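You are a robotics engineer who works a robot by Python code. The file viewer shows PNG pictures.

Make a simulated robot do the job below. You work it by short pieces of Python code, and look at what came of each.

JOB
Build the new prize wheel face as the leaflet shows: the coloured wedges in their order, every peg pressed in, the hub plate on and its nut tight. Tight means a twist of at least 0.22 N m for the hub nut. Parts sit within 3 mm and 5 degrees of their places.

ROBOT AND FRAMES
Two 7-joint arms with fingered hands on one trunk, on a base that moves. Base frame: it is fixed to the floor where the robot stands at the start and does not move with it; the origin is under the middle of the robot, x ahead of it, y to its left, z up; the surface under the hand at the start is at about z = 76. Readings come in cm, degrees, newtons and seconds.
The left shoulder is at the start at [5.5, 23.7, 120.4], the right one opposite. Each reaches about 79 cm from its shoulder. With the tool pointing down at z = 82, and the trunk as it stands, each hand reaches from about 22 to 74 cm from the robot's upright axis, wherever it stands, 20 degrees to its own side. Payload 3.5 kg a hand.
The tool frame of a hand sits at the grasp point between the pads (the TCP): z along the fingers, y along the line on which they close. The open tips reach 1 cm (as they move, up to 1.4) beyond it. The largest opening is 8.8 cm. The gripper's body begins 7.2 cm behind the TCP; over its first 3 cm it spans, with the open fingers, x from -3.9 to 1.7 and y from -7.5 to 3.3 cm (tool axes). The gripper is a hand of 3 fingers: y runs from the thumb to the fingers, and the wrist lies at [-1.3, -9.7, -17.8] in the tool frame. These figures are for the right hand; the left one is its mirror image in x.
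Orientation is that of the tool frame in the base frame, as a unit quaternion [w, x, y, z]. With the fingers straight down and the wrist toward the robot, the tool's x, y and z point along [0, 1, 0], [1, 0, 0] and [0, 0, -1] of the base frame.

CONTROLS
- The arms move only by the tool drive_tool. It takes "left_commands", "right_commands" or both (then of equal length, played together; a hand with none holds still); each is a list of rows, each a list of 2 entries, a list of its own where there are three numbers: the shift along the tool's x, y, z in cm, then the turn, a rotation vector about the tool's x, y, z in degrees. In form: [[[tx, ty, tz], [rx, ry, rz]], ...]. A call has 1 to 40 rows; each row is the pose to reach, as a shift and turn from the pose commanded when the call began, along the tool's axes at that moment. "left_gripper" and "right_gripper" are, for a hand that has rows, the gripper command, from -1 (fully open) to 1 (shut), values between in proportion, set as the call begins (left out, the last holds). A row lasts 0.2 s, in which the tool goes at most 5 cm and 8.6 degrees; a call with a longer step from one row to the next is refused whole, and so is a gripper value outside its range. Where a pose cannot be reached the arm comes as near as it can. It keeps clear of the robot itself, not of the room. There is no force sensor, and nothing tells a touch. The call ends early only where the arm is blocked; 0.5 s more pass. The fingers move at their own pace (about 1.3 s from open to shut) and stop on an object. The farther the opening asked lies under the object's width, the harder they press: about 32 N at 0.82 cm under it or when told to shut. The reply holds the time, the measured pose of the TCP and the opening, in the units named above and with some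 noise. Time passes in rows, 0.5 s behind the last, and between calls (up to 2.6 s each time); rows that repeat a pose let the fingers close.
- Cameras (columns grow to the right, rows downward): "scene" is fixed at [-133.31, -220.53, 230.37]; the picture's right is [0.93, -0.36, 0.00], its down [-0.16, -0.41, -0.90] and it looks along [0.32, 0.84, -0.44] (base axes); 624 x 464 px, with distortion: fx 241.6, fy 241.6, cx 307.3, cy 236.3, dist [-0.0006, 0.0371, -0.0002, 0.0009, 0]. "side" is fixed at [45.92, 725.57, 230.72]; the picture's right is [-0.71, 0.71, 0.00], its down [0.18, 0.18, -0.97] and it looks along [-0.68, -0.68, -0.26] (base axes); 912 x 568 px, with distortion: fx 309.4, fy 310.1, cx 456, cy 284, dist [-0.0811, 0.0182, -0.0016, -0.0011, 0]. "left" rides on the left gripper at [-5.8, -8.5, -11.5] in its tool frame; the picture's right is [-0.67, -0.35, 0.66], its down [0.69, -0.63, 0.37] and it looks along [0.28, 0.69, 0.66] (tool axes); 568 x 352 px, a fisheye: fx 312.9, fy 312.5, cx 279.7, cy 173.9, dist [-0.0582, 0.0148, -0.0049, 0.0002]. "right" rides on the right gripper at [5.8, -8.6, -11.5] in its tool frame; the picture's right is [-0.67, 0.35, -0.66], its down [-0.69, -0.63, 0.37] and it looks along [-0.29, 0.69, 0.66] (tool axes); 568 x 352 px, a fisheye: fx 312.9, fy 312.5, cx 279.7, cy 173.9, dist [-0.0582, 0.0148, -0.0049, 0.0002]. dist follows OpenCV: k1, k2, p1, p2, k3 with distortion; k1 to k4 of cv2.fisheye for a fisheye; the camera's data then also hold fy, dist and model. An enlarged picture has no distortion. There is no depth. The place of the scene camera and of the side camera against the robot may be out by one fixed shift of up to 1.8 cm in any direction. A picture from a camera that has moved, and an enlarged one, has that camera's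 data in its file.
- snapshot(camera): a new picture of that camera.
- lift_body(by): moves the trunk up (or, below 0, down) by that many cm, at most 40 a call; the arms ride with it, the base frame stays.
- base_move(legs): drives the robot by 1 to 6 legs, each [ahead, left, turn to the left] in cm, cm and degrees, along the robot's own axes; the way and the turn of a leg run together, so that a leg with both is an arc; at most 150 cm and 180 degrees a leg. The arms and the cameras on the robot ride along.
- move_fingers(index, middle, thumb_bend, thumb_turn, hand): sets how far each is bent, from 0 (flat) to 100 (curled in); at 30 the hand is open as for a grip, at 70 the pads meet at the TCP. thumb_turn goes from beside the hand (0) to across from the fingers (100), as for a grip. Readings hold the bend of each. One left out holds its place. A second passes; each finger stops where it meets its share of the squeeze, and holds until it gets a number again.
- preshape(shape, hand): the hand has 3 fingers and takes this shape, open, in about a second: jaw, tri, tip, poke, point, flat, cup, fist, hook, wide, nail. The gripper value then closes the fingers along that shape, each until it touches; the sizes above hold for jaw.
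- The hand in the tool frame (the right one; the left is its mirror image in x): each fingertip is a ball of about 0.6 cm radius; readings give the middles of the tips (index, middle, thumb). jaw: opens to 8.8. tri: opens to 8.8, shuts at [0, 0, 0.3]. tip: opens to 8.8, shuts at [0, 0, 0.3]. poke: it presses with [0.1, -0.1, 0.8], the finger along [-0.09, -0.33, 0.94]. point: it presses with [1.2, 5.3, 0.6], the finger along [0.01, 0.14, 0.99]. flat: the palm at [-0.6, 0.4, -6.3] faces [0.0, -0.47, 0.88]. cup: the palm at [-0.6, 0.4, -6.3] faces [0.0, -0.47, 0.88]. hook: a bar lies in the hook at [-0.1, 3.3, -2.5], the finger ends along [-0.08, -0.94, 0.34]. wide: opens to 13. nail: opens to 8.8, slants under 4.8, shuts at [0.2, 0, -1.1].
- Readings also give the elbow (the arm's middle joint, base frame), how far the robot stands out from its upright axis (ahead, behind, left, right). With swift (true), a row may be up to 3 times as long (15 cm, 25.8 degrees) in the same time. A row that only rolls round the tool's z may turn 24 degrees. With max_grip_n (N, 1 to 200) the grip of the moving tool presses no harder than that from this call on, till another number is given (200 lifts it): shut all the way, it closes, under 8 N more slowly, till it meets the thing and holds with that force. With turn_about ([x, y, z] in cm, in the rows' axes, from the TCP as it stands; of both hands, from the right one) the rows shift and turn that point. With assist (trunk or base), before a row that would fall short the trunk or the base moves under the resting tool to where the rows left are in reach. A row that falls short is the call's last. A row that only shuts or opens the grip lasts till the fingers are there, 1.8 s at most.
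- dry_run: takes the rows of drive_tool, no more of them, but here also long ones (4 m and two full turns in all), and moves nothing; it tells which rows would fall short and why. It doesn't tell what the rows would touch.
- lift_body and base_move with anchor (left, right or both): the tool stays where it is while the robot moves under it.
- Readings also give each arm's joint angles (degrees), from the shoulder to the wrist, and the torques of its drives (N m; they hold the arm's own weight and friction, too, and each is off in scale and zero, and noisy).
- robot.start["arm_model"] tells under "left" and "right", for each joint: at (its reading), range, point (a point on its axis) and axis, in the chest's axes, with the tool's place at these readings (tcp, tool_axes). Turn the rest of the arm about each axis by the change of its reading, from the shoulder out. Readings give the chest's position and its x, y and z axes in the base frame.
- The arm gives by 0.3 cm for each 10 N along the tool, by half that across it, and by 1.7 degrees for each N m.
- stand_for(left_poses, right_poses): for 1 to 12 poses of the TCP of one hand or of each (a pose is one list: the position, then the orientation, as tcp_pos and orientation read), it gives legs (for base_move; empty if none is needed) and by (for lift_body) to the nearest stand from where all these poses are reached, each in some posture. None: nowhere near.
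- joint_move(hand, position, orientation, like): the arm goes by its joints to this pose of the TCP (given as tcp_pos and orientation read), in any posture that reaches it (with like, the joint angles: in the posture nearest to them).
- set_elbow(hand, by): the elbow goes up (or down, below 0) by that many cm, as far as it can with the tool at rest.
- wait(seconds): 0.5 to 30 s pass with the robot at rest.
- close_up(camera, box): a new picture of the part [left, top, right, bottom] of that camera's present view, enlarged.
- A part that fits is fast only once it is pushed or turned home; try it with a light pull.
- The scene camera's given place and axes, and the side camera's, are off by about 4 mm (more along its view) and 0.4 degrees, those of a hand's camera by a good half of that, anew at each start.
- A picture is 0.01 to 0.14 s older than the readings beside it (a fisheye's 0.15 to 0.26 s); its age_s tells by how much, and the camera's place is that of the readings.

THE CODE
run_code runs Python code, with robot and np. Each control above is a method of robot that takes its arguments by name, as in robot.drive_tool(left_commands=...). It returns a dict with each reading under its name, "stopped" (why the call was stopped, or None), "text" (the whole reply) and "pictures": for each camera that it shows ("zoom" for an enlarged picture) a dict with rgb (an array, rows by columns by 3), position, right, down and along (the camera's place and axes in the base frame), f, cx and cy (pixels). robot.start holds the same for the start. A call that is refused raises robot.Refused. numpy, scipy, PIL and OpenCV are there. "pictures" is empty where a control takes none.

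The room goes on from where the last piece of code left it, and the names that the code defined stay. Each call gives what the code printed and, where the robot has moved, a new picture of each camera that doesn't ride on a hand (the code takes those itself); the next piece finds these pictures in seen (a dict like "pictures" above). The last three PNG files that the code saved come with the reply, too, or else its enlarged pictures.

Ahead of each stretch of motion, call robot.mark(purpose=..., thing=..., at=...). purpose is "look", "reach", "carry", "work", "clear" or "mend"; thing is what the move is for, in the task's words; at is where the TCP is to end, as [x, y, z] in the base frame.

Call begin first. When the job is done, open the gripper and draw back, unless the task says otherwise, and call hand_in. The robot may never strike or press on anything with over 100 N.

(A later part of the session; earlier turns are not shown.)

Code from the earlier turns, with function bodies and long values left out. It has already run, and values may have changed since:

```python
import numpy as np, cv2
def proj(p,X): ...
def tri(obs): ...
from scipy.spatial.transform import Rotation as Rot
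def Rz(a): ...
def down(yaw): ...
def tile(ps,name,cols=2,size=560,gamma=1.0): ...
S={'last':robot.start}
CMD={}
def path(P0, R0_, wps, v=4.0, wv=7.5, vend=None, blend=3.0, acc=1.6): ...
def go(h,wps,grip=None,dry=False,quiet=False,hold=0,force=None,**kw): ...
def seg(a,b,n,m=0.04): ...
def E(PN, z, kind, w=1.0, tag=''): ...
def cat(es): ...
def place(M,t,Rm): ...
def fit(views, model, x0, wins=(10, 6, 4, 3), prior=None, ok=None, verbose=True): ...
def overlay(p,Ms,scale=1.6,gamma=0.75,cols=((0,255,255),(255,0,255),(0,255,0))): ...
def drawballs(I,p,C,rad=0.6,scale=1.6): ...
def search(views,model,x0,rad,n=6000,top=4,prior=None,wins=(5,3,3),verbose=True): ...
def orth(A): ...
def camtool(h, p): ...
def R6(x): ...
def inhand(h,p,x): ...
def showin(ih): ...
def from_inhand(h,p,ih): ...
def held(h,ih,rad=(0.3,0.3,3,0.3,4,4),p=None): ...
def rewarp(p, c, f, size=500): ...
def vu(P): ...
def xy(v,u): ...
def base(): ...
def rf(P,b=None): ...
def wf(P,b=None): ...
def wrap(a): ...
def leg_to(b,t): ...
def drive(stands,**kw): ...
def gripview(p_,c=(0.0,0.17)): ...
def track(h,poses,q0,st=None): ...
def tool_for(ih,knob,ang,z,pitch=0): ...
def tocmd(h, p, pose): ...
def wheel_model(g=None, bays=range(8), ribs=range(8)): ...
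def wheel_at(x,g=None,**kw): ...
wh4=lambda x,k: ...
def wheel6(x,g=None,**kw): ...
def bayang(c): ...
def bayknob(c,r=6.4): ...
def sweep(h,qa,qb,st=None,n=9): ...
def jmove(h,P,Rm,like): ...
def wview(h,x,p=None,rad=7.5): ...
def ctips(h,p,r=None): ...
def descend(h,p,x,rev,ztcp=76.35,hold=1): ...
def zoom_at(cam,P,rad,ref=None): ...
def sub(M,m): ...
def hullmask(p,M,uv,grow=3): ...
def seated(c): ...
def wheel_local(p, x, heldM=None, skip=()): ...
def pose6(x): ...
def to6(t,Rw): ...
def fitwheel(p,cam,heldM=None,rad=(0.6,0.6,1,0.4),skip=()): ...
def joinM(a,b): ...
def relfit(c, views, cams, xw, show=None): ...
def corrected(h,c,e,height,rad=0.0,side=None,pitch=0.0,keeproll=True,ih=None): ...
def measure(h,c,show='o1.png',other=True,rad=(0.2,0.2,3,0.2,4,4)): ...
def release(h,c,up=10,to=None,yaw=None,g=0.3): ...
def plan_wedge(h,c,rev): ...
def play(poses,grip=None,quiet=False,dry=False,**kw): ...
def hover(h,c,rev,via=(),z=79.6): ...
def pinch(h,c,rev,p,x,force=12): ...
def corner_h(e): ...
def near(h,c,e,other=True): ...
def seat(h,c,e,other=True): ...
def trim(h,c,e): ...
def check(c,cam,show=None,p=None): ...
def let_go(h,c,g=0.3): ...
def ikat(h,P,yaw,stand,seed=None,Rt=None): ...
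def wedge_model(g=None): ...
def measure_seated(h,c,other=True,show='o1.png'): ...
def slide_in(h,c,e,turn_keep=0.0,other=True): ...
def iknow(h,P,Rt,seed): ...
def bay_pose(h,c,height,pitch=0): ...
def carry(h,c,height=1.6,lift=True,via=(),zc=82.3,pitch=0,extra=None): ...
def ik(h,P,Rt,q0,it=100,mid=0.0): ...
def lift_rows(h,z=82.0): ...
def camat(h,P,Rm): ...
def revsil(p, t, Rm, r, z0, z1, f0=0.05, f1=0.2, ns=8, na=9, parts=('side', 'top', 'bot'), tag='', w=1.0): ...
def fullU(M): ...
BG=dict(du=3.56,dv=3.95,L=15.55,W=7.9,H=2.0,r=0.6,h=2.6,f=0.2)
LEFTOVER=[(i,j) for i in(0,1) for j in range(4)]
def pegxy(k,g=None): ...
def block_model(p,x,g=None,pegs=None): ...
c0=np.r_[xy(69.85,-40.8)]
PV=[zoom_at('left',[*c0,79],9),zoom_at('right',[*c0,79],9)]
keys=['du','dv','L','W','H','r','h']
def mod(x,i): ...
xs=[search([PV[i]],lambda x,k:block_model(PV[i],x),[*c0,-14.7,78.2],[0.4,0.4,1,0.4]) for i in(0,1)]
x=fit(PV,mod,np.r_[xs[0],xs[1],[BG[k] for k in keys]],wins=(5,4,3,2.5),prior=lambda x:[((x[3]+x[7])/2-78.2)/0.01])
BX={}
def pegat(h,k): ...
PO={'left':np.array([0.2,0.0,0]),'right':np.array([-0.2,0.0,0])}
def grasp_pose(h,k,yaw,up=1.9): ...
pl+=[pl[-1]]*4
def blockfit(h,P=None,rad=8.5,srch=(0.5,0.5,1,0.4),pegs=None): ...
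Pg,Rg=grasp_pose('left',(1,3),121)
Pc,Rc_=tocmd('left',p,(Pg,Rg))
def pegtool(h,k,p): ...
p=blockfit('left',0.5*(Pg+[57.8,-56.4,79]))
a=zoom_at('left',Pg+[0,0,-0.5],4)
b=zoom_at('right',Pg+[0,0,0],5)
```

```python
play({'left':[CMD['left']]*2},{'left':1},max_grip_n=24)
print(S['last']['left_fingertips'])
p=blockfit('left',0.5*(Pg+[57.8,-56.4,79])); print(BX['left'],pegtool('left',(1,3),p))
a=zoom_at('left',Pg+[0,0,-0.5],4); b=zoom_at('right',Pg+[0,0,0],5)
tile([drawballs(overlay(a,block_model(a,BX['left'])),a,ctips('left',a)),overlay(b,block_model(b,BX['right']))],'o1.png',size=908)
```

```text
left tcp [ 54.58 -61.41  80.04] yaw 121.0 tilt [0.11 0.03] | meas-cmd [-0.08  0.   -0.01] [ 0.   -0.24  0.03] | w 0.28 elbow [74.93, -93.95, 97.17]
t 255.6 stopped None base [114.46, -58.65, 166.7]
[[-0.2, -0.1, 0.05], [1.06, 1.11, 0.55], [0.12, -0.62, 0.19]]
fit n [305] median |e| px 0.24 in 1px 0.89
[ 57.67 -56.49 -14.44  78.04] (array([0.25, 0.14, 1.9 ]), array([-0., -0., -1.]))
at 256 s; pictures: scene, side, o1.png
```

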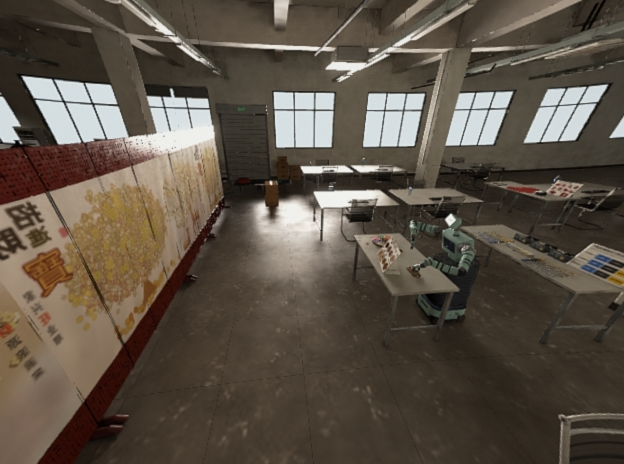

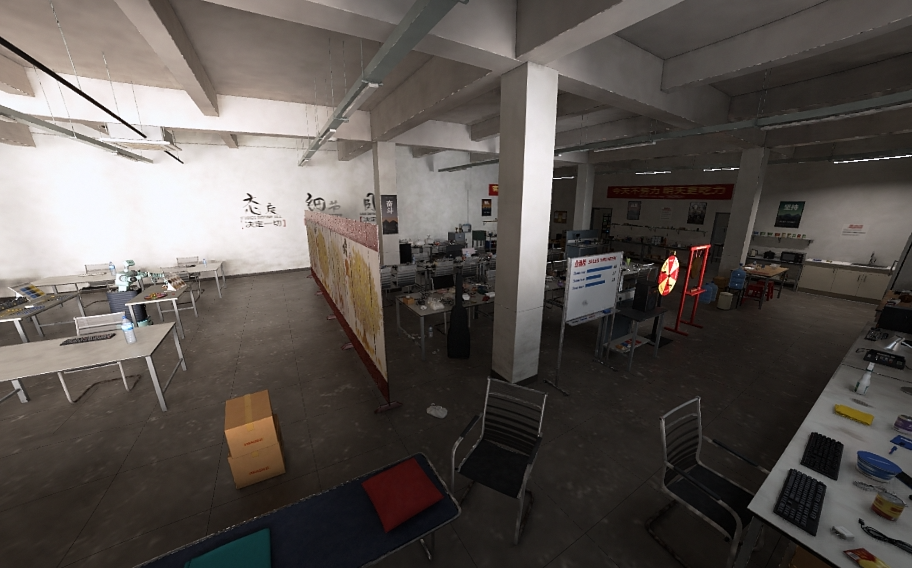

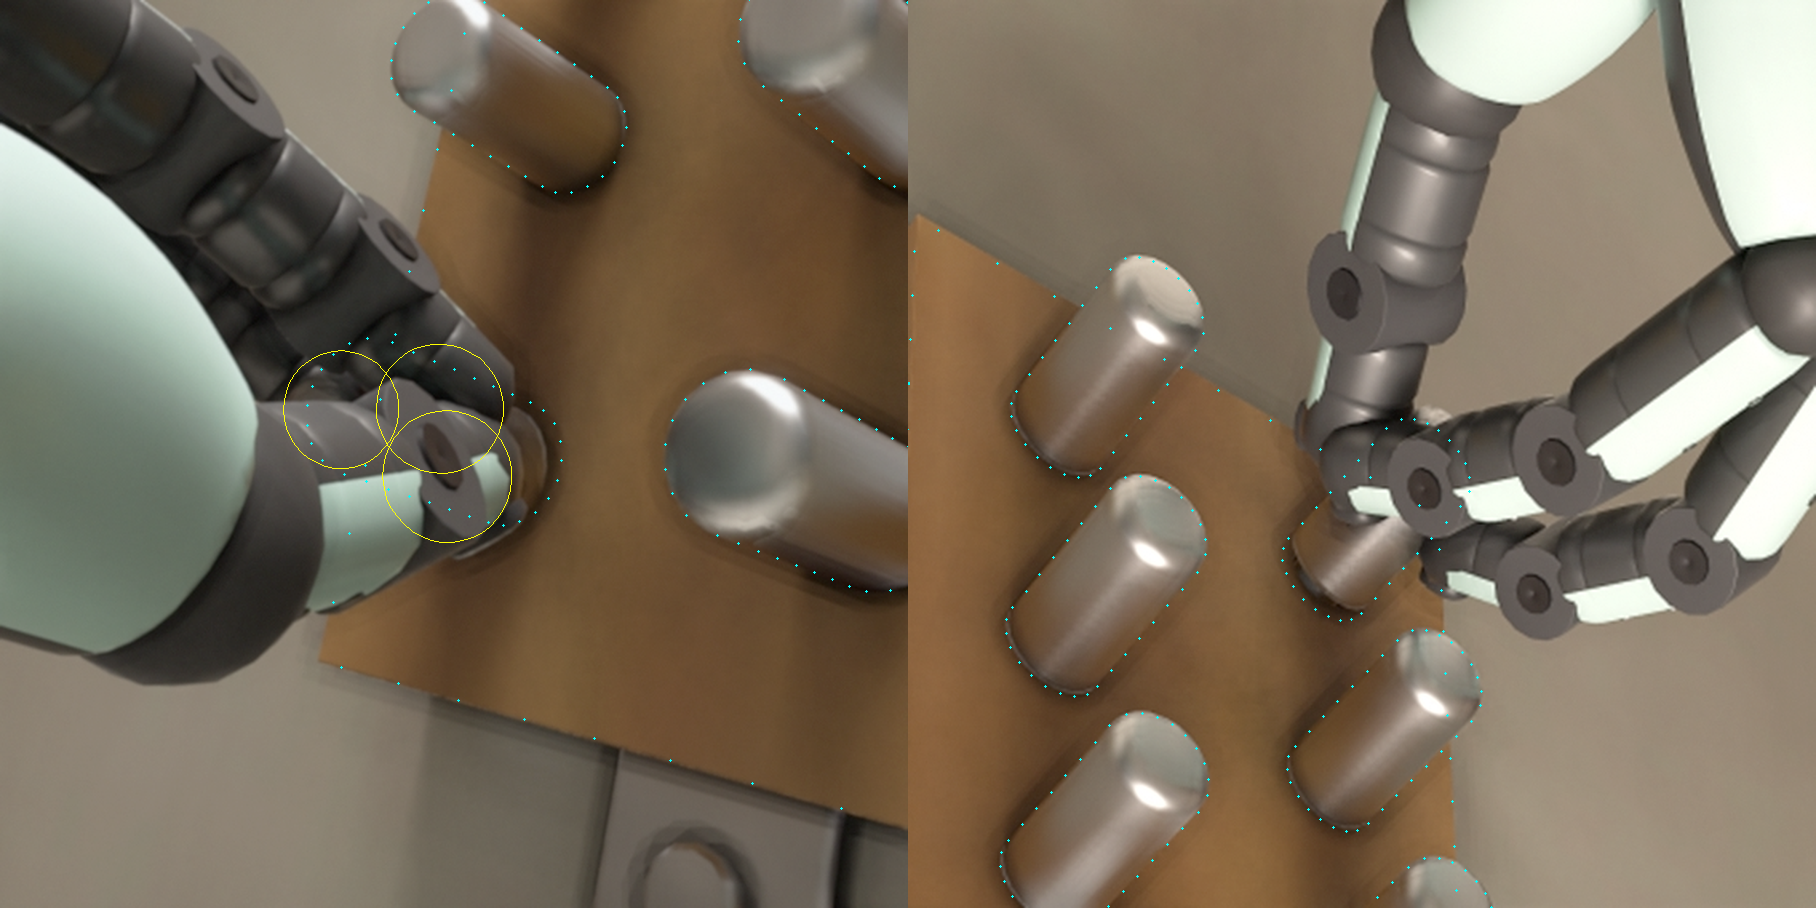

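```python
robot.mark(purpose='mend',thing='peg',at=[float(a) for a in CMD['left'][0]])
play({'left':[CMD['left']]*2},{'left':0.45})
print(S['last']['left_fingertips'])
p=blockfit('left',0.5*(Pg+[57.8,-56.4,79])); print(BX['left'],pegtool('left',(1,3),p))
a=zoom_at('left',Pg+[0,0,-0.5],4); b=zoom_at('right',Pg+[0,0,0],5)
tile([drawballs(overlay(a,block_model(a,BX['left'])),a,ctips('left',a)),overlay(b,block_model(b,BX['right']))],'o1.png',size=908)
```

```text
left tcp [ 54.62 -61.35  80.08] yaw 121.1 tilt [0.11 0.03] | meas-cmd [-0.04  0.06  0.03] [ 0.   -0.24  0.17] | w 2.24 elbow [75.09, -94.37, 97.16]
t 257.2 stopped None base [114.46, -58.66, 166.8]
[[-0.54, 1.88, 0.43], [0.98, 1.75, 0.38], [0.0, -1.77, 0.39]]
fit n [316] median |e| px 0.25 in 1px 0.88
[ 57.68 -56.48 -14.37  78.06] (array([0.21, 0.14, 1.88]), array([-0., -0., -1.]))
at 257 s; pictures: scene, side, o1.png
```

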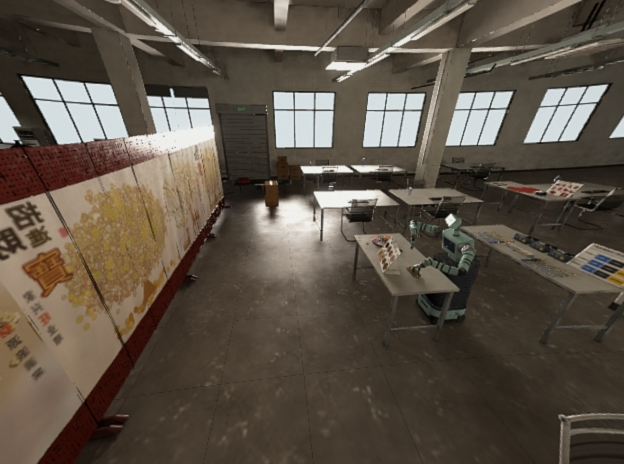

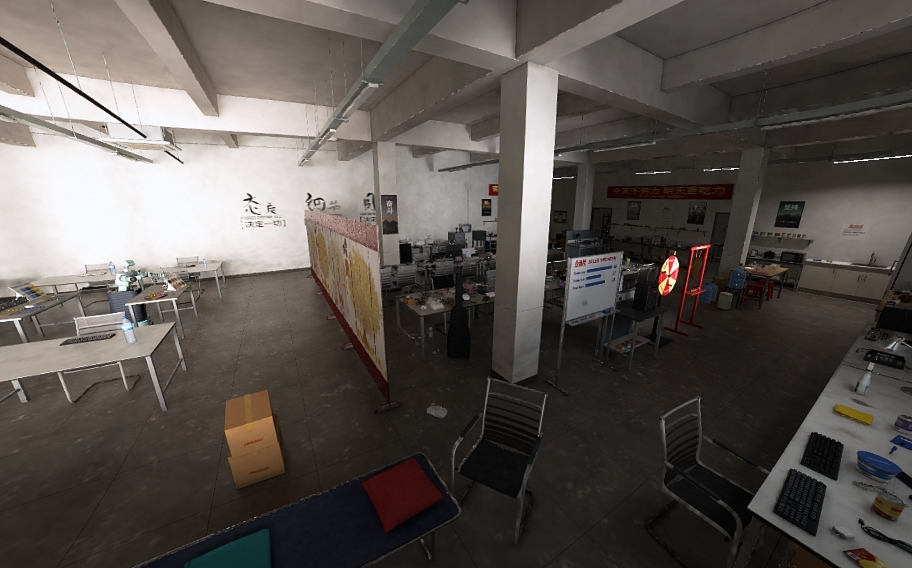

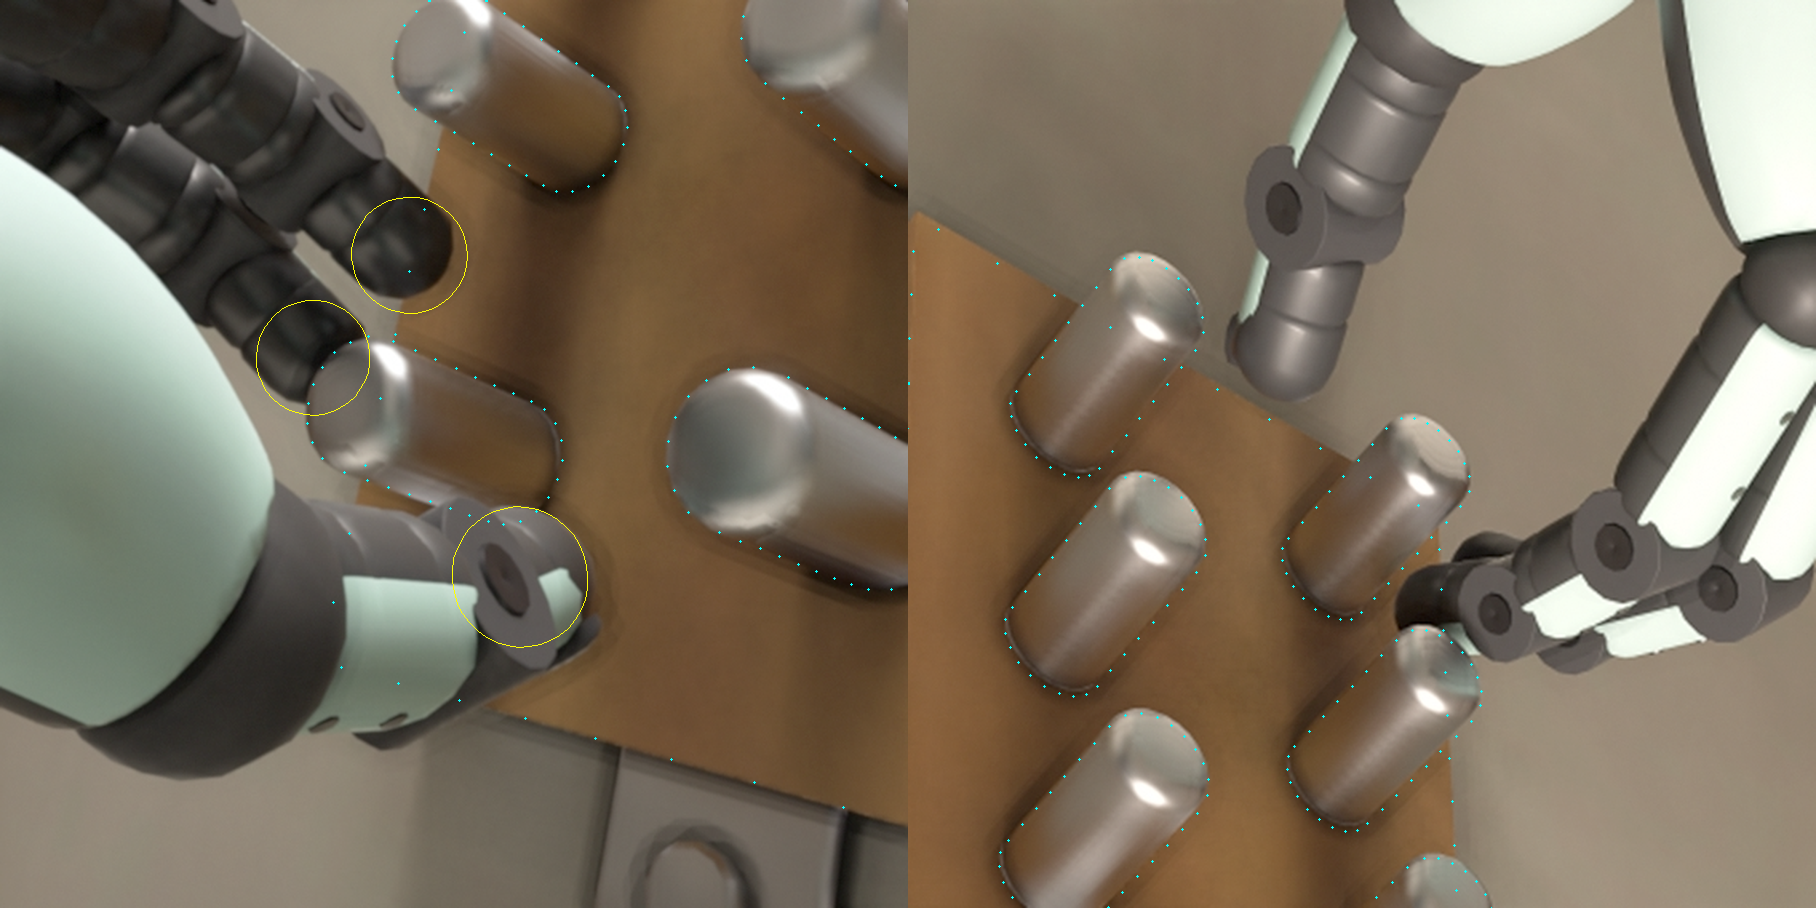

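```python
P,Rm=CMD['left']; play({'left':[(P+Rm@[0.14,0.1,0],Rm)]},quiet=True)
play({'left':[CMD['left']]*3},{'left':0.87})
print(S['last']['left_fingertips'],{k:v for k,v in S['last'].items() if 'bend' in k or 'finger' in k})
p=blockfit('left',0.5*(Pg+[57.8,-56.4,79])); print(BX['left'],pegtool('left',(1,3),p))
a=zoom_at('left',Pg+[0,0,-0.5],4); b=zoom_at('right',Pg+[0,0,0],5)
tile([drawballs(overlay(a,block_model(a,BX['left'])),a,ctips('left',a)),overlay(b,block_model(b,BX['right']))],'o1.png',size=908)
```

```text
left tcp [ 54.4  -61.53  80.21] yaw 121.0 tilt [0.11 0.03] | meas-cmd [-0.09 -0.13  0.16] [ 0.   -0.24  0.03] | w 0.76 elbow [75.02, -94.01, 96.94]
t 259.4 stopped None base [114.46, -58.65, 166.8]
[[-0.54, 0.77, 0.38], [1.03, 1.01, 0.23], [0.0, -1.03, 0.23]] {'left_bend': [69.0, 67.0, 67.0, 100.0], 'left_fingertips': [[-0.54, 0.77, 0.38], [1.03, 1.01, 0.23], [0.0, -1.03, 0.23]], 'right_bend': [58.0, 58.0, 56.0, 100.0], 'right_fingertips': [[0.41, 2.03, 0.26], [-0.98, 2.0, 0.38], [0.02, -2.13, 0.26]]}
fit n [314] median |e| px 0.24 in 1px 0.87
[ 57.78 -56.59 -14.32  78.18] (array([ 0.08, -0.  ,  1.85]), array([-0., -0., -1.]))
at 259 s; pictures: scene, side, o1.png
```

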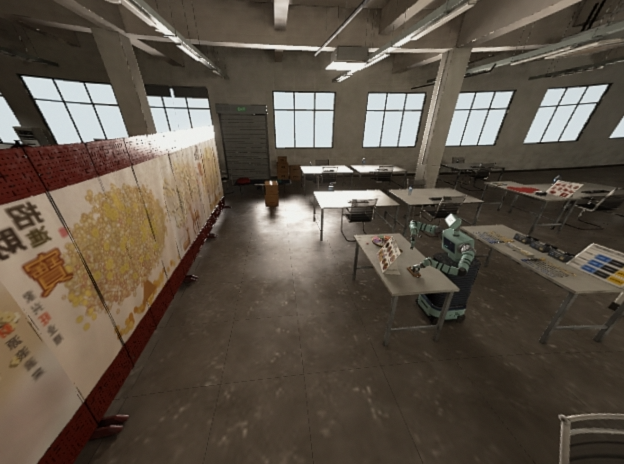

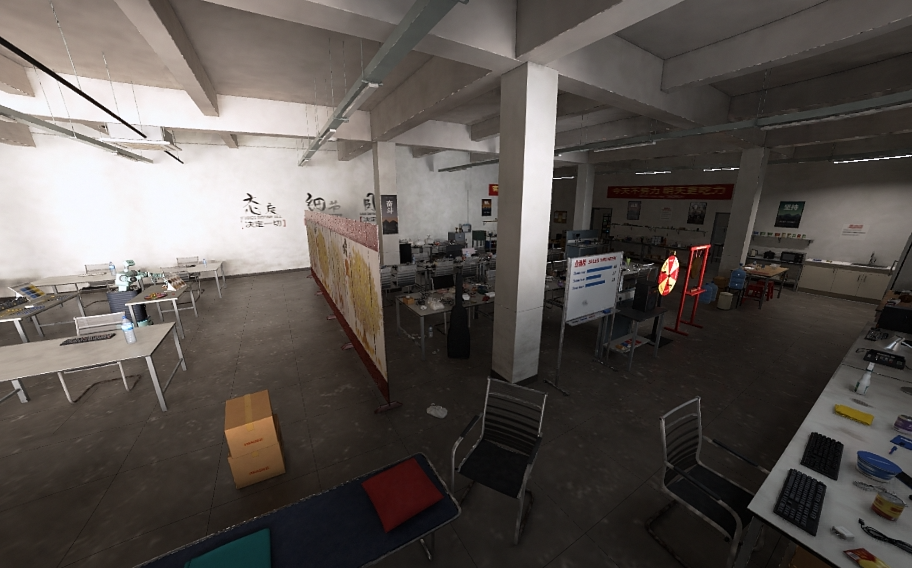

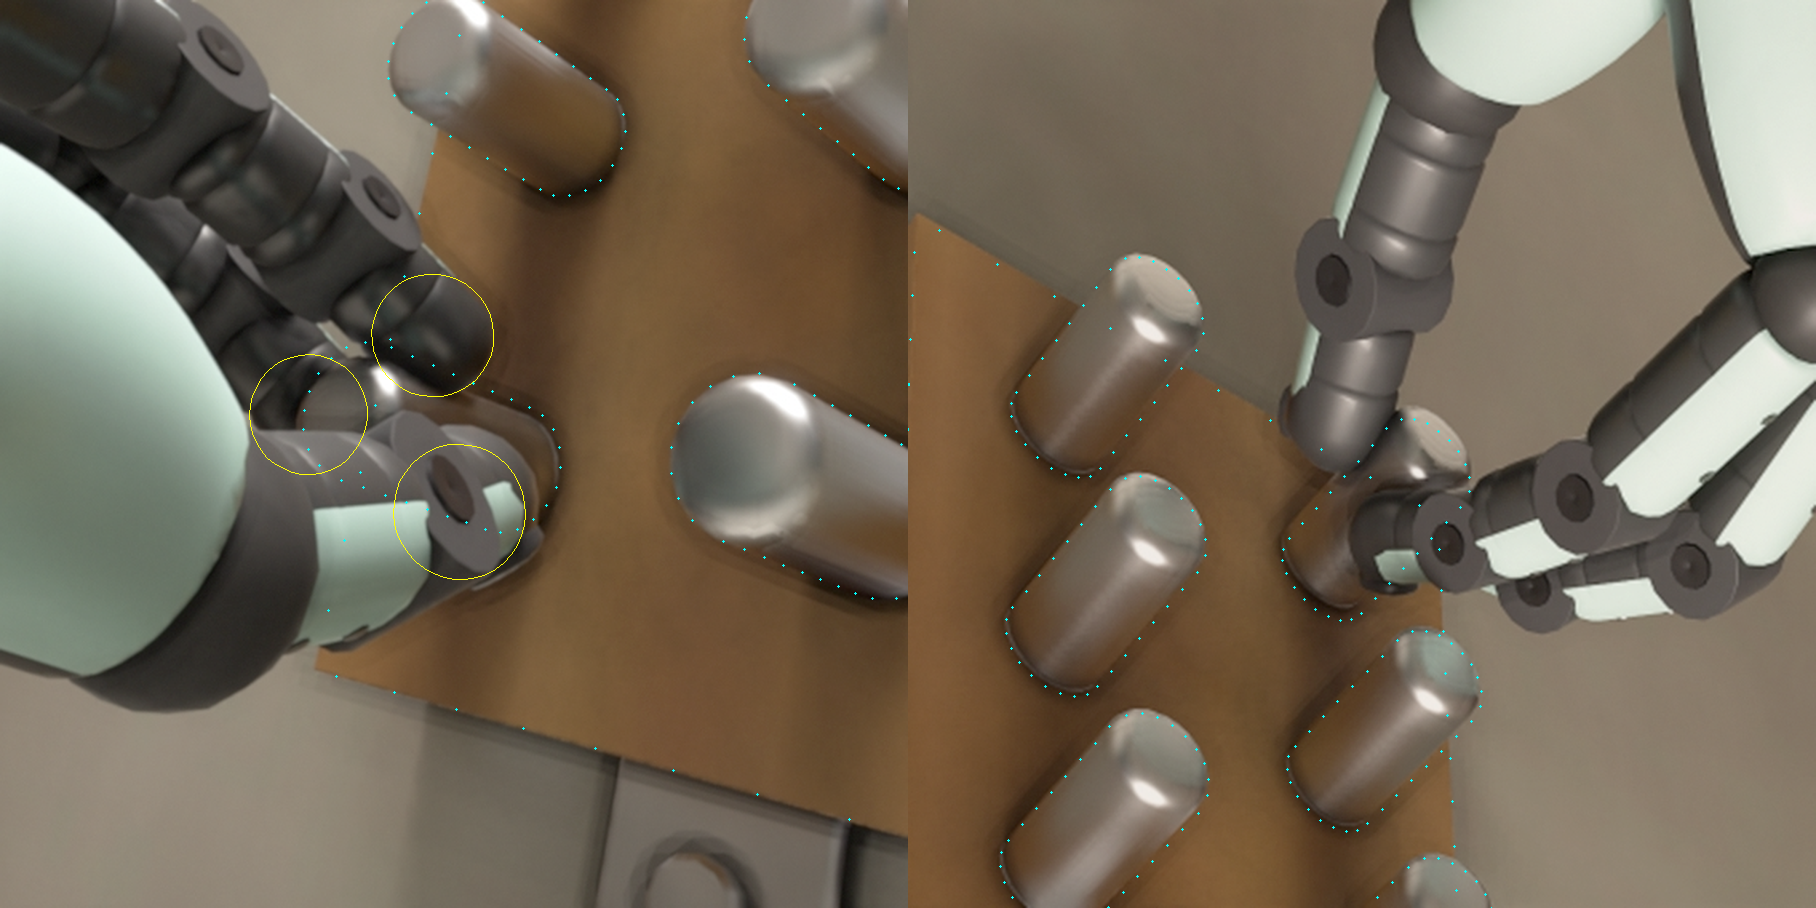

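```python
P,Rm=CMD['left']; Lp=wf([54,22,88]); 
robot.mark(purpose='carry',thing='peg',at=[float(a) for a in P+[0,0,6]])
ps=path(P,Rm,[(P+[0,0,2.4],None)],v=0.8,vend=0.8); ps+=path(*ps[-1],[(P+[0,0,6],None)],v=1.6); ps+=[ps[-1]]*2
play({'left':ps}); print(S['last']['left_fingertips'])
T=CMD['left'][0]
a=zoom_at('left',T+[0,0,-1.5],3.2); b=zoom_at('right',T+[0,0,-1.5],4); HV=[a,b]
tile([a,b],'o1.png',size=908,gamma=0.75)
c=zoom_at('right',pegat('right',(1,3)),3); tile([c],'o2.png',cols=1,size=600)
```

```text
left tcp [ 54.71 -61.46  86.06] yaw 121.1 tilt [0.11 0.03] | meas-cmd [ 0.22 -0.06  0.01] [ 0.   -0.24  0.17] | w 0.66 elbow [74.37, -94.55, 100.43]
t 261.5 stopped None base [114.46, -58.65, 166.8]
[[-0.54, 0.77, 0.38], [1.03, 1.01, 0.23], [-0.03, -1.06, 0.31]]
at 261 s; pictures: scene, side, o1.png, o2.png
```

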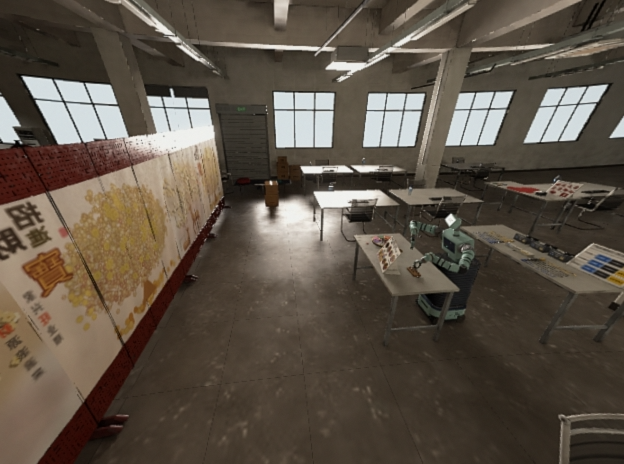

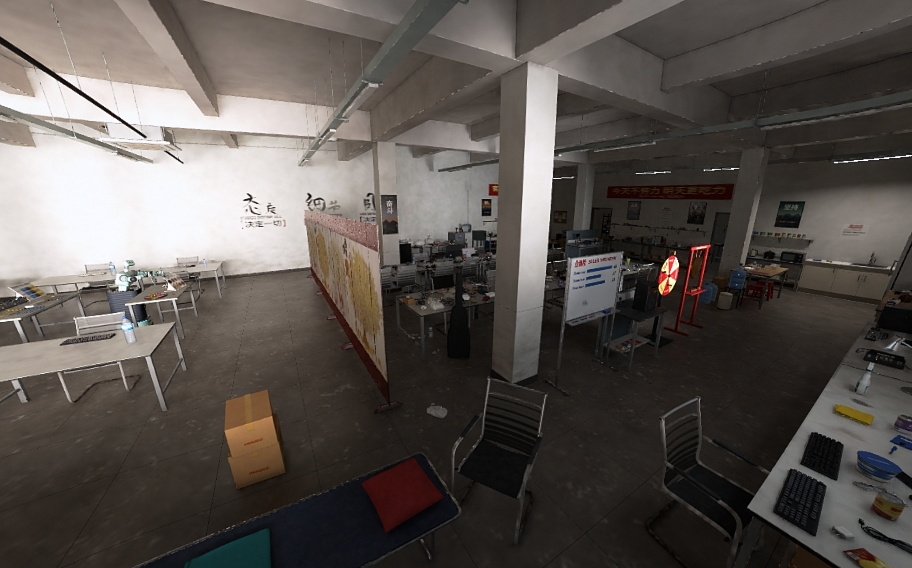

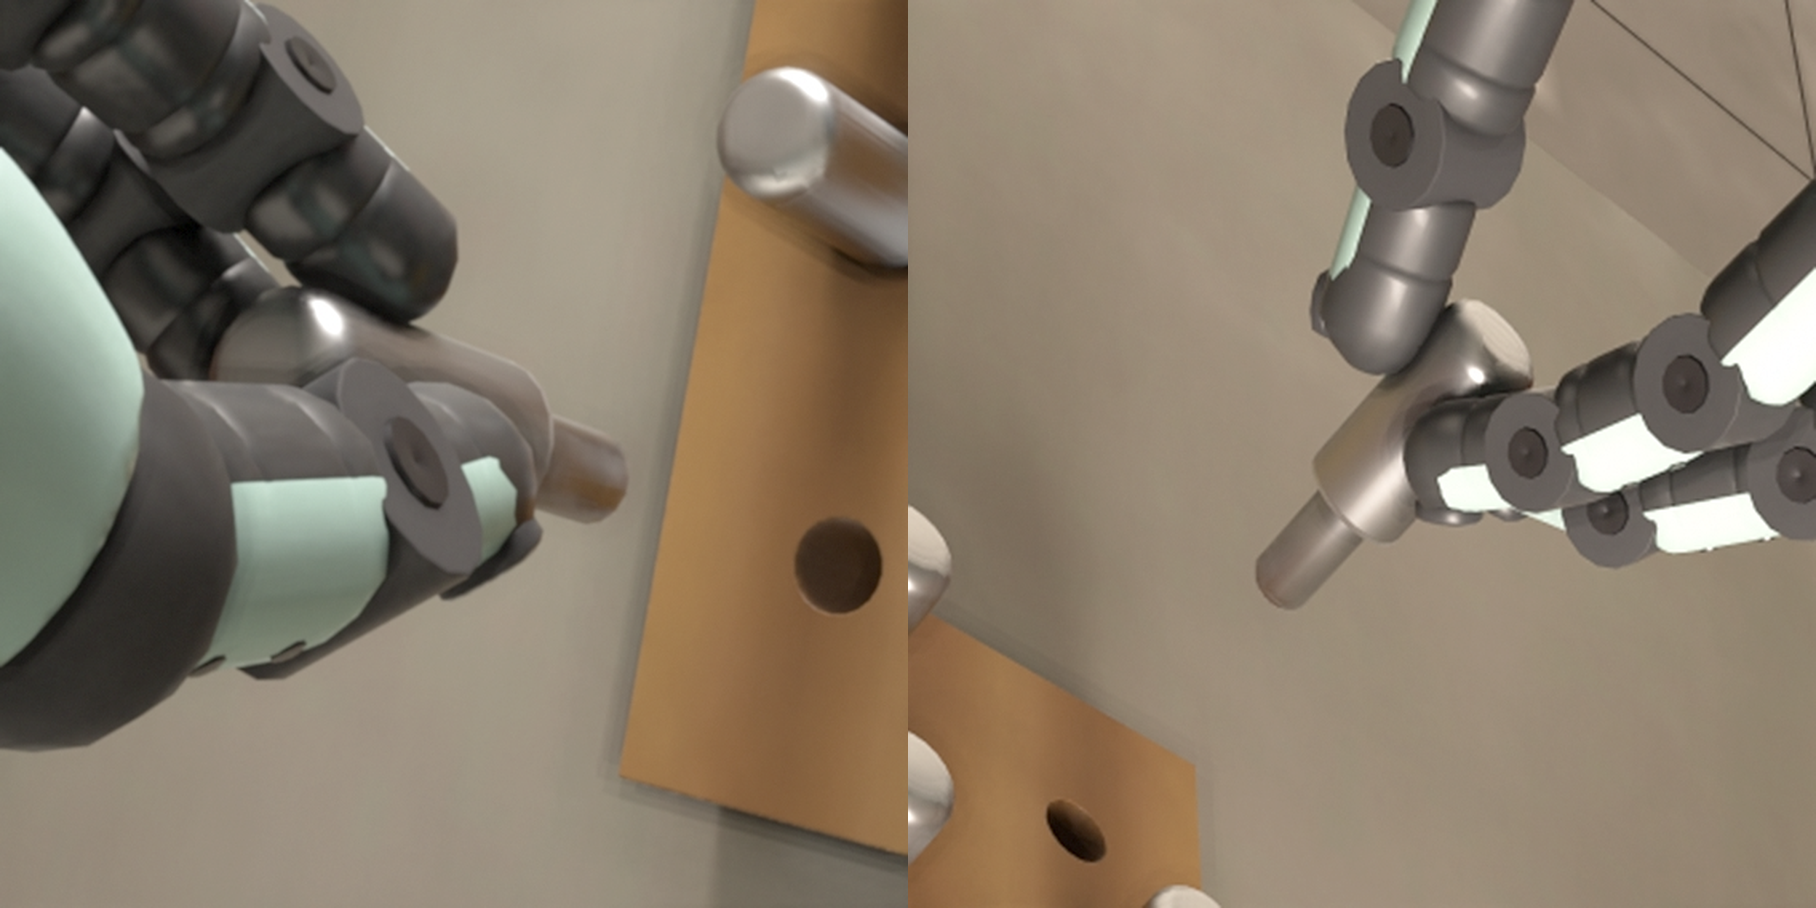

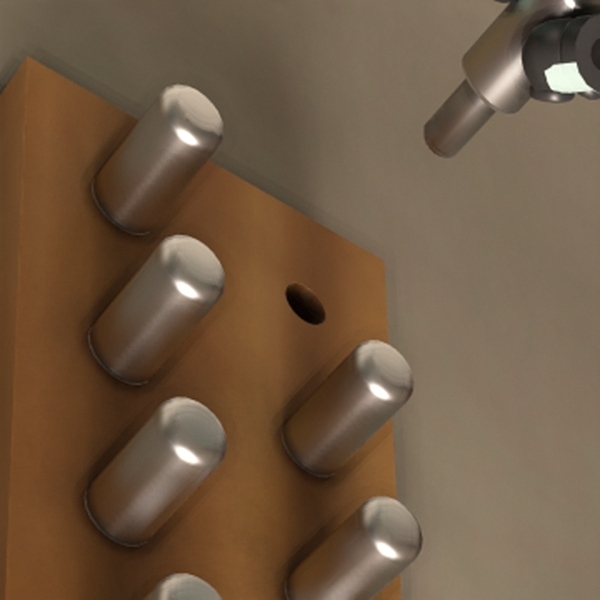

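```python
def movecam(p,a,b):
    # a: (t,R) as this camera sees the thing; b: (t,R) reference
    D=b[1]@a[1].T; q={k:v for k,v in p.items()}; q['position']=b[0]+D@(np.asarray(p['position'])-a[0])
    for k in('right','down','along'): q[k]=D@np.asarray(p[k])
    return q
def p4(x): return np.array([x[0],x[1],x[3]]),Rz(x[2])
PG=dict(r=0.65,h=2.56,rp=0.38,lp=1.75,fp=0.12)
def peg_model(p,t,Rm,g=None,hide=()):
    g=g or PG
    A=revsil(p,t,Rm,g['r'],0,g['h'],f0=0.05,f1=0.2,ns=12,na=11,tag='body')
    B=revsil(p,t,Rm,g['rp'],-g['lp'],0.0,f0=g['fp'],f1=0.0,ns=10,na=11,parts=('side','bot'),tag='pin')
    return cat([A,B])
def axisR(a,b): return Rot.from_rotvec(np.radians([a,b,0])).as_matrix()
def peg_ok(balls):
    def ok(p,M):
        # leave out what the fingers or the peg's own body hide
        uv=proj(p,M['P']); keep=np.ones(len(uv),bool); o=np.asarray(p['position']); V=M['P']-o; L=np.linalg.norm(V,axis=1); V=V/L[:,None]
        for c,r in balls:
            s=V@(c-o); d=np.linalg.norm(o+V*s[:,None]-c,axis=1); keep&=~((d<r)&(s<L+0.9))
        bd=np.char.startswith(M['tag'],'body')
        if bd.any():
            hl=cv2.convexHull(uv[bd].astype(np.float32)); ins=np.array([cv2.pointPolygonTest(hl,(float(a),float(b)),True)>-4 for a,b in uv]); keep&=~(ins&np.char.startswith(M['tag'],'pin'))
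        return keep
    return ok
def fingerballs(h,T,Rm,grow=0.12):
    f=np.array(S['last'][h+'_fingertips']); out=[]
    for i,c in enumerate(f):
        d=np.array([0,0.6,-0.8]) if i<2 else np.array([0,-0.45,-0.9])
        for s,r in((0,0.62),(0.7,0.62),(1.5,0.8),(2.3,0.75),(3.1,0.75),(4,0.9)): out.append((T+Rm@(c+s*d),r+grow))
    return out
LEFTOVER.remove((1,3))
pl_=blockfit('left'); pr_=blockfit('right'); print(BX)
V=[HV[0],movecam(HV[1],p4(BX['right']),p4(BX['left']))]
T,Rm=camtool('left',HV[0]); bl=fingerballs('left',T,Rm)
t0=T+Rm@[0.2,0.05,1.85]
def modp(x,i):
    g=dict(PG); g.update(rp=x[5],lp=x[6]); return peg_model(V[i],x[:3]+(x[7:10] if i else 0),axisR(x[3],x[4]),g)
x=fit(V,modp,np.r_[t0,0,0,0.38,1.75,0,0,0],wins=(14,10,6,4,3),ok=peg_ok(bl),prior=lambda x:x[7:10]/0.02); print(x, 'foot in tool',Rm.T@(x[:3]-T),'axis in tool',Rm.T@axisR(x[3],x[4])[:,2])
ims=[]
for i in(0,1):
    M=modp(x,i); ims.append(overlay(V[i],sub(M,peg_ok(bl)(V[i],M))))
tile(ims,'o1.png',size=908)
```

```text
fit n [286] median |e| px 0.23 in 1px 0.88
fit n [297] median |e| px 0.24 in 1px 0.96
{'left': array([ 57.79, -56.6 , -14.29,  78.08]), 'right': array([ 57.36, -56.87, -14.62,  77.98])}
fit n [37, 53] median |e| px 0.31 in 1px 0.88
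[ 54.62 -61.51  84.1    1.62  -0.72   0.36   1.55   0.01  -0.01  -0.  ] foot in tool [ 0.19 -0.08  1.86] axis in tool [ 0.02 -0.02 -1.  ]
at 261 s; pictures: o1.png
```

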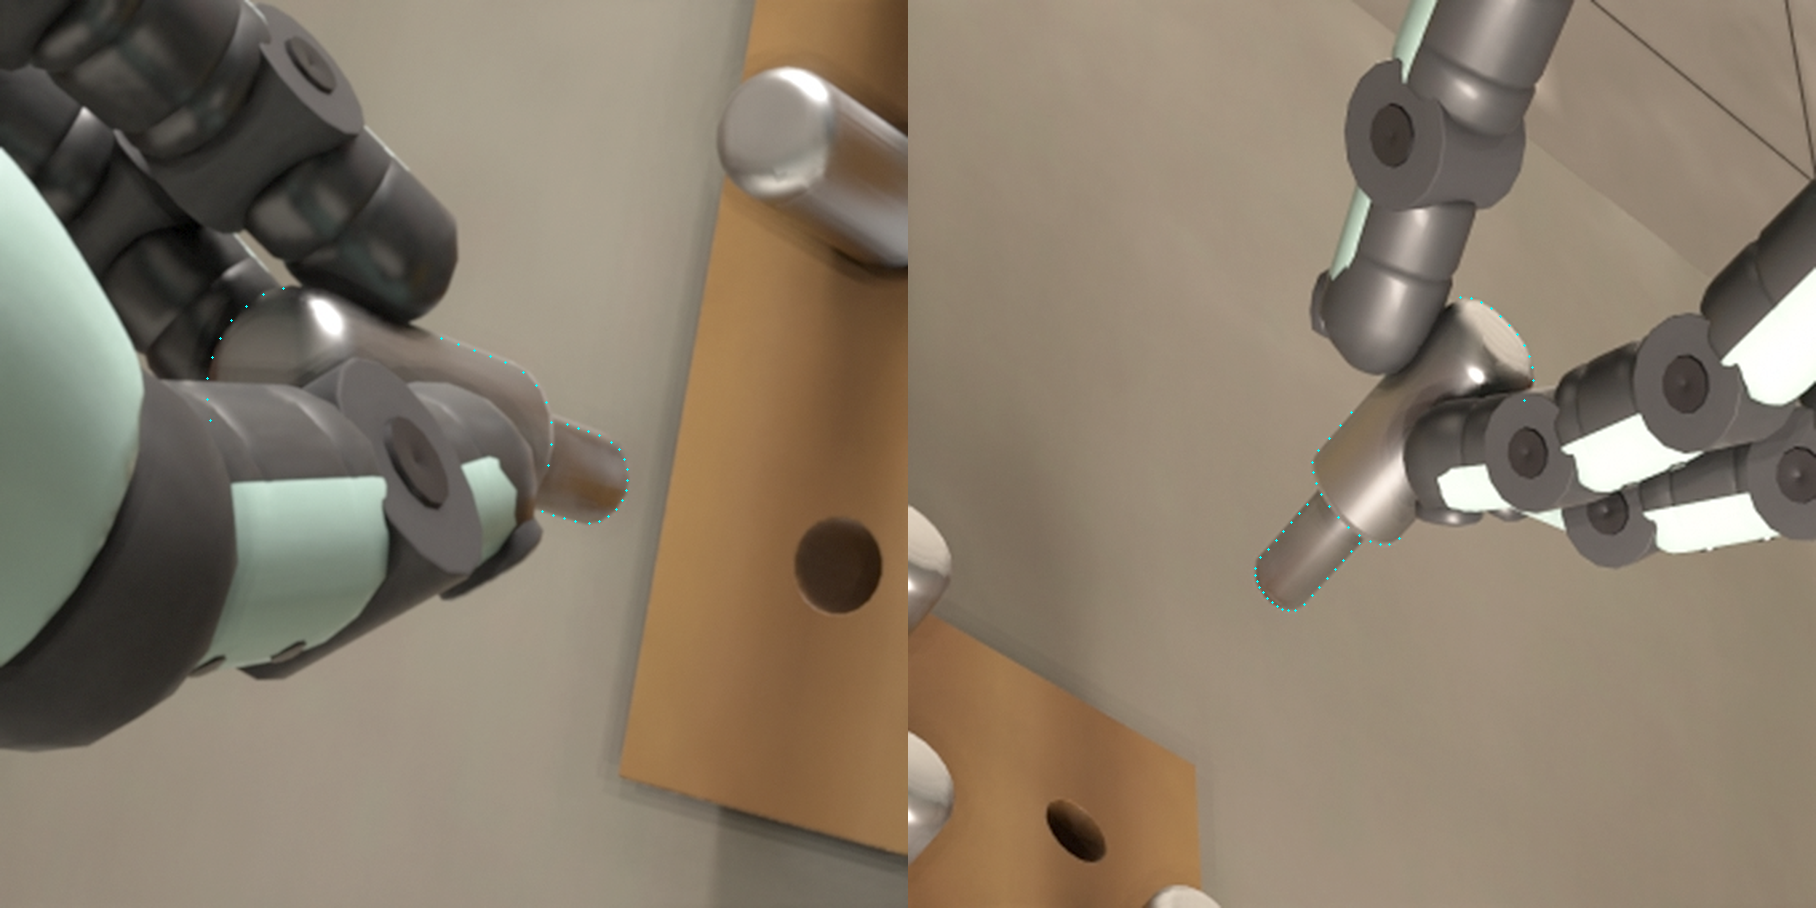

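```python
PG.update(rp=0.36,lp=1.56)
PH={'left':(Rm.T@(x[:3]-T),Rm.T@axisR(x[3],x[4]))}
PO={'left':np.array([0.09,0.0,0]),'right':np.array([-0.13,0.0,0])}
hd=166
Pg,Rg=grasp_pose('right',(1,0),hd+45); print(rf(Pg))
robot.mark(purpose='reach',thing='peg',at=[float(a) for a in Pg])
pl=path(*CMD['left'],[(wf([54,25,88]),down(hd-55))],v=2.2,acc=1.0)
pr=path(*CMD['right'],[(Pg+[0,0,7]+Rg@[0,-2,0],Rg),(Pg+[0,0,3.6],Rg)],v=3,acc=1.2,blend=2); pr+=[pr[-1]]*3
play({'left':pl,'right':pr},dry=True)
play({'left':pl,'right':pr},grip={'right':0.42})
print(S['last']['left_fingertips'],S['last']['right_fingertips'],S['last']['right_joint angles'])
p=blockfit('right',0.5*(Pg+[57.4,-56.8,79])); print(BX['right'],pegtool('right',(1,0),p))
a=zoom_at('right',Pg+[0,0,2.5],4); b=zoom_at('left',Pg+[0,0,2],7)
tile([drawballs(overlay(a,block_model(a,BX['right'])),a,ctips('right',a)),overlay(b,block_model(b,BX['left']))],'o1.png',size=908)
```

```text
[57.77  5.95 79.88]
13 rows: every row is in reach
left tcp [ 56.17 -70.73  88.  ] yaw 111.1 tilt [0.09 0.13] | meas-cmd [-0.01 -0.07  0.  ] [ 0.13 -0.09  0.09] | w 0.65 elbow [78.38, -101.17, 102.81]
right tcp [ 56.96 -51.44  83.6 ] yaw -148.8 tilt [0.01 0.26] | meas-cmd [ 0.1  -0.19  0.12] [ 0.26 -0.01  0.18] | w 2.7 elbow [82.4, -22.67, 101.76]
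t 264.2 stopped None base [114.46, -58.66, 166.8]
[[-0.54, 0.77, 0.38], [1.03, 1.01, 0.23], [0.02, -1.01, 0.2]] [[0.54, 1.95, 0.26], [-0.97, 1.79, 0.35], [0.04, -1.87, 0.26]] [87.3, 30.3, -66.9, 85.8, 78.1, -69.7, 51.5]
fit n [290] median |e| px 0.22 in 1px 0.92
[ 57.46 -56.81 -14.77  77.94] (array([-0.48, -0.17,  5.75]), array([-0., -0., -1.]))
at 264 s; pictures: scene, side, o1.png
```

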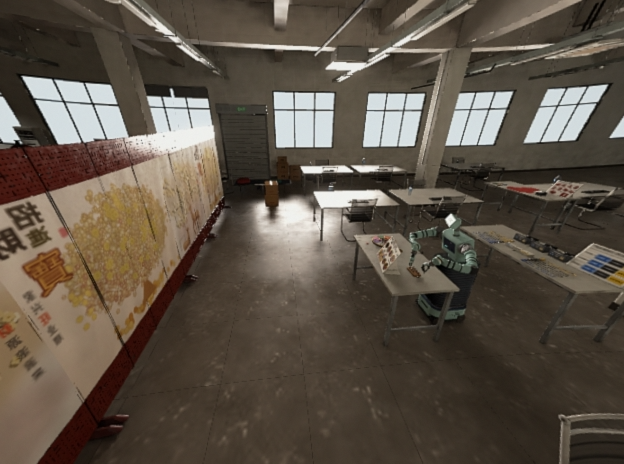

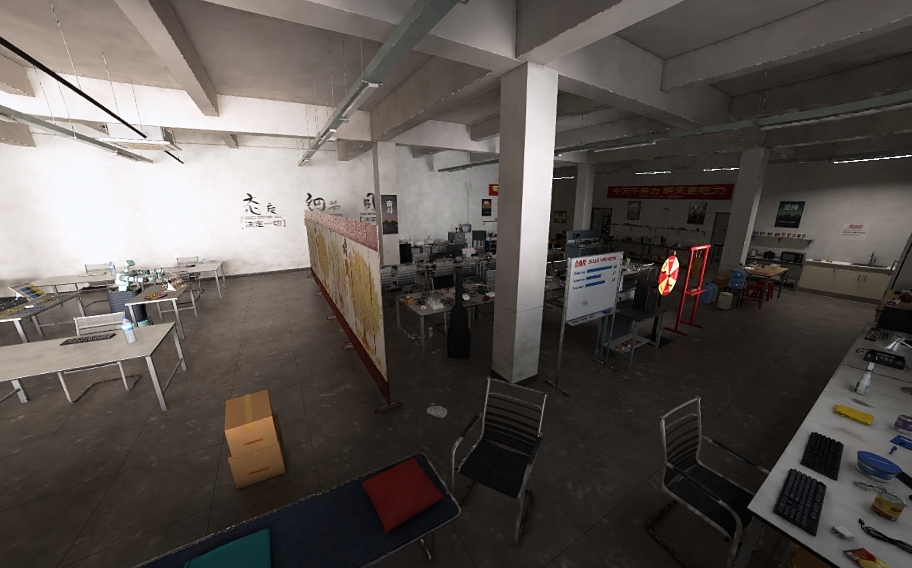

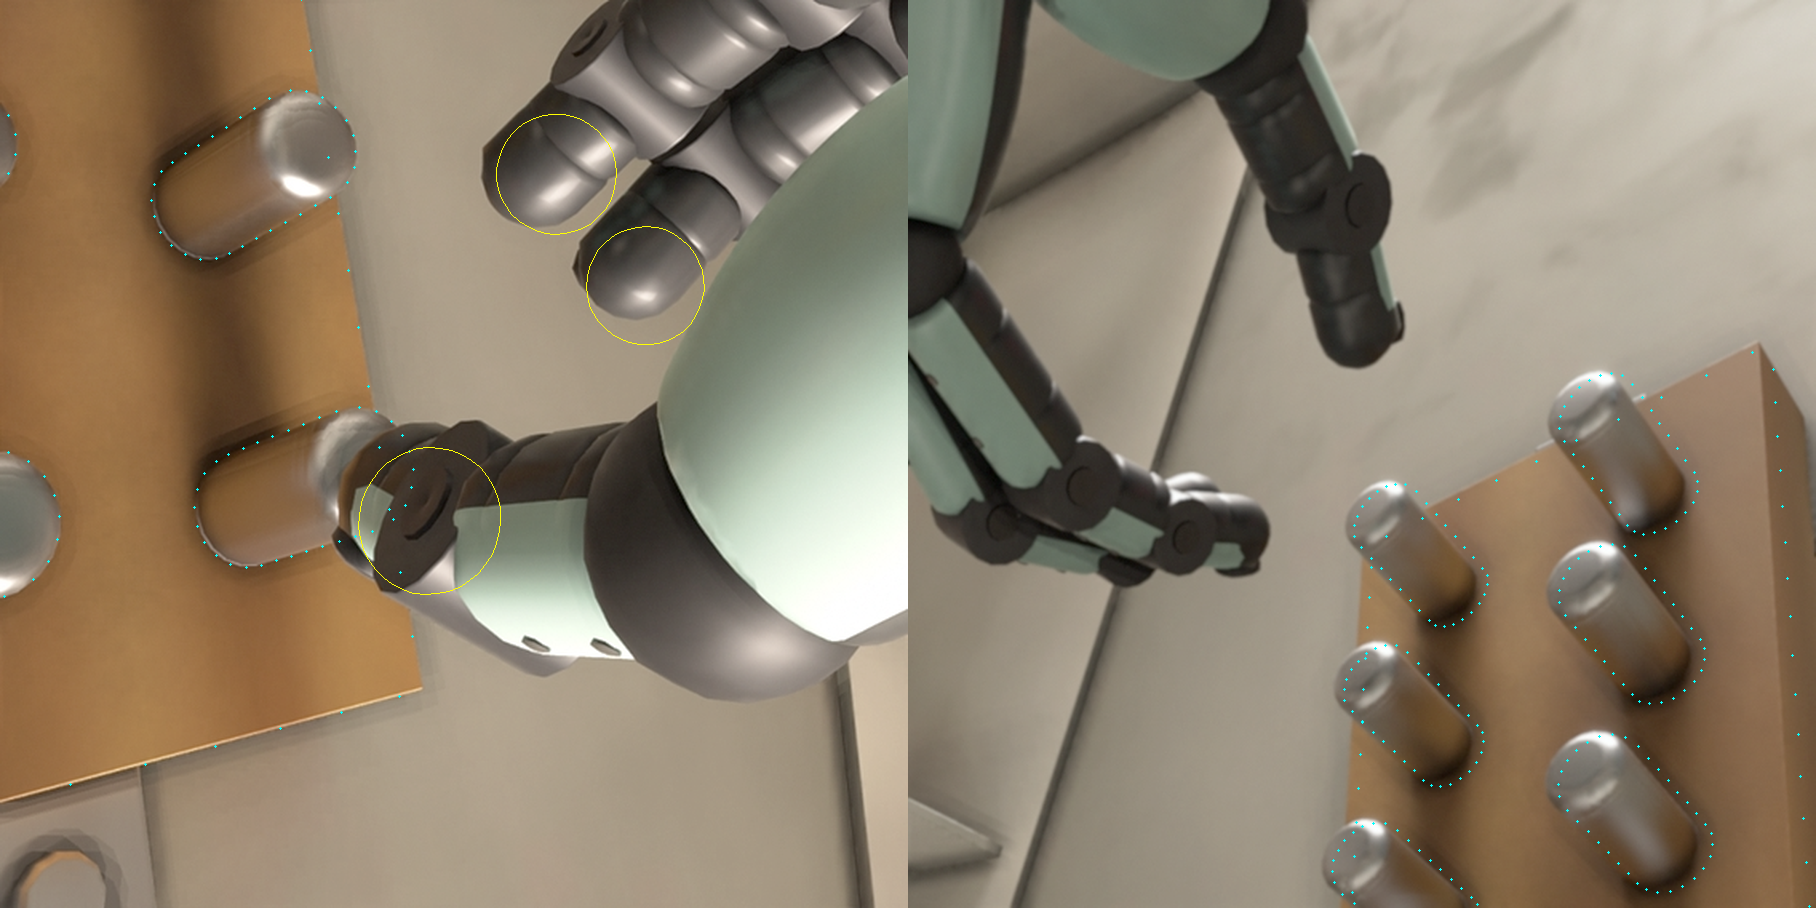

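```python
pl_=blockfit('left'); b2=movecam(b,p4(BX['left']),p4(BX['right']))
T,Rm=camtool('right',a)
def ballM(p,c,r,a0,a1,n=14):
    v=c-p['position']; v/=np.linalg.norm(v); e1=p['right']-v*(v@p['right']); e1/=np.linalg.norm(e1); e2=np.cross(v,e1)
    t=np.radians(np.linspace(a0,a1,n)); N=np.cos(t)[:,None]*e1+np.sin(t)[:,None]*e2
    return dict(P=c+r*N,N=N,U=np.tile(v,(n,1)),kind=np.array(['top']*n),w=np.ones(n),tag=np.array(['ball']*n))
ft=np.array(S['last']['right_fingertips']); out=[];ims=[[],[]]
for nm,ua,ub,aa,ab,k in(('index',(549,169),(324,530),(50,150),(-70,20),0),('thumb',(405,492),(445,327),(170,270),(40,170),2)):
    X,res=tri([(a,np.array(ua)/1.6),(b2,np.array(ub)/1.6)])
    m=lambda x,i:ballM([a,b2][i],x[:3],x[3],*[aa,ab][i])
    x=fit([a,b2],m,np.r_[X,0.58],wins=(8,5,3),prior=lambda x:[(x[3]-0.58)/0.02]); print(nm,res,Rm.T@(X-T),Rm.T@(x[:3]-T),x[3],ft[k])
    ims[0].append(m(x,0)); ims[1].append(m(x,1))
tile([overlay(a,ims[0]),overlay(b2,ims[1])],'o1.png',size=908)
```

```text
fit n [292] median |e| px 0.25 in 1px 0.88
fit n [14, 14] median |e| px 0.23 in 1px 0.86
index [0.03, 0.03] [0.61 2.   0.39] [0.63 2.02 0.49] 0.5764199486555582 [0.54 1.95 0.26]
fit n [13, 14] median |e| px 0.33 in 1px 0.85
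thumb [0.07, 0.07] [ 0.28 -1.72  0.32] [ 0.22 -1.73  0.34] 0.6034939260740958 [ 0.04 -1.87  0.26]
at 264 s; pictures: o1.png
```

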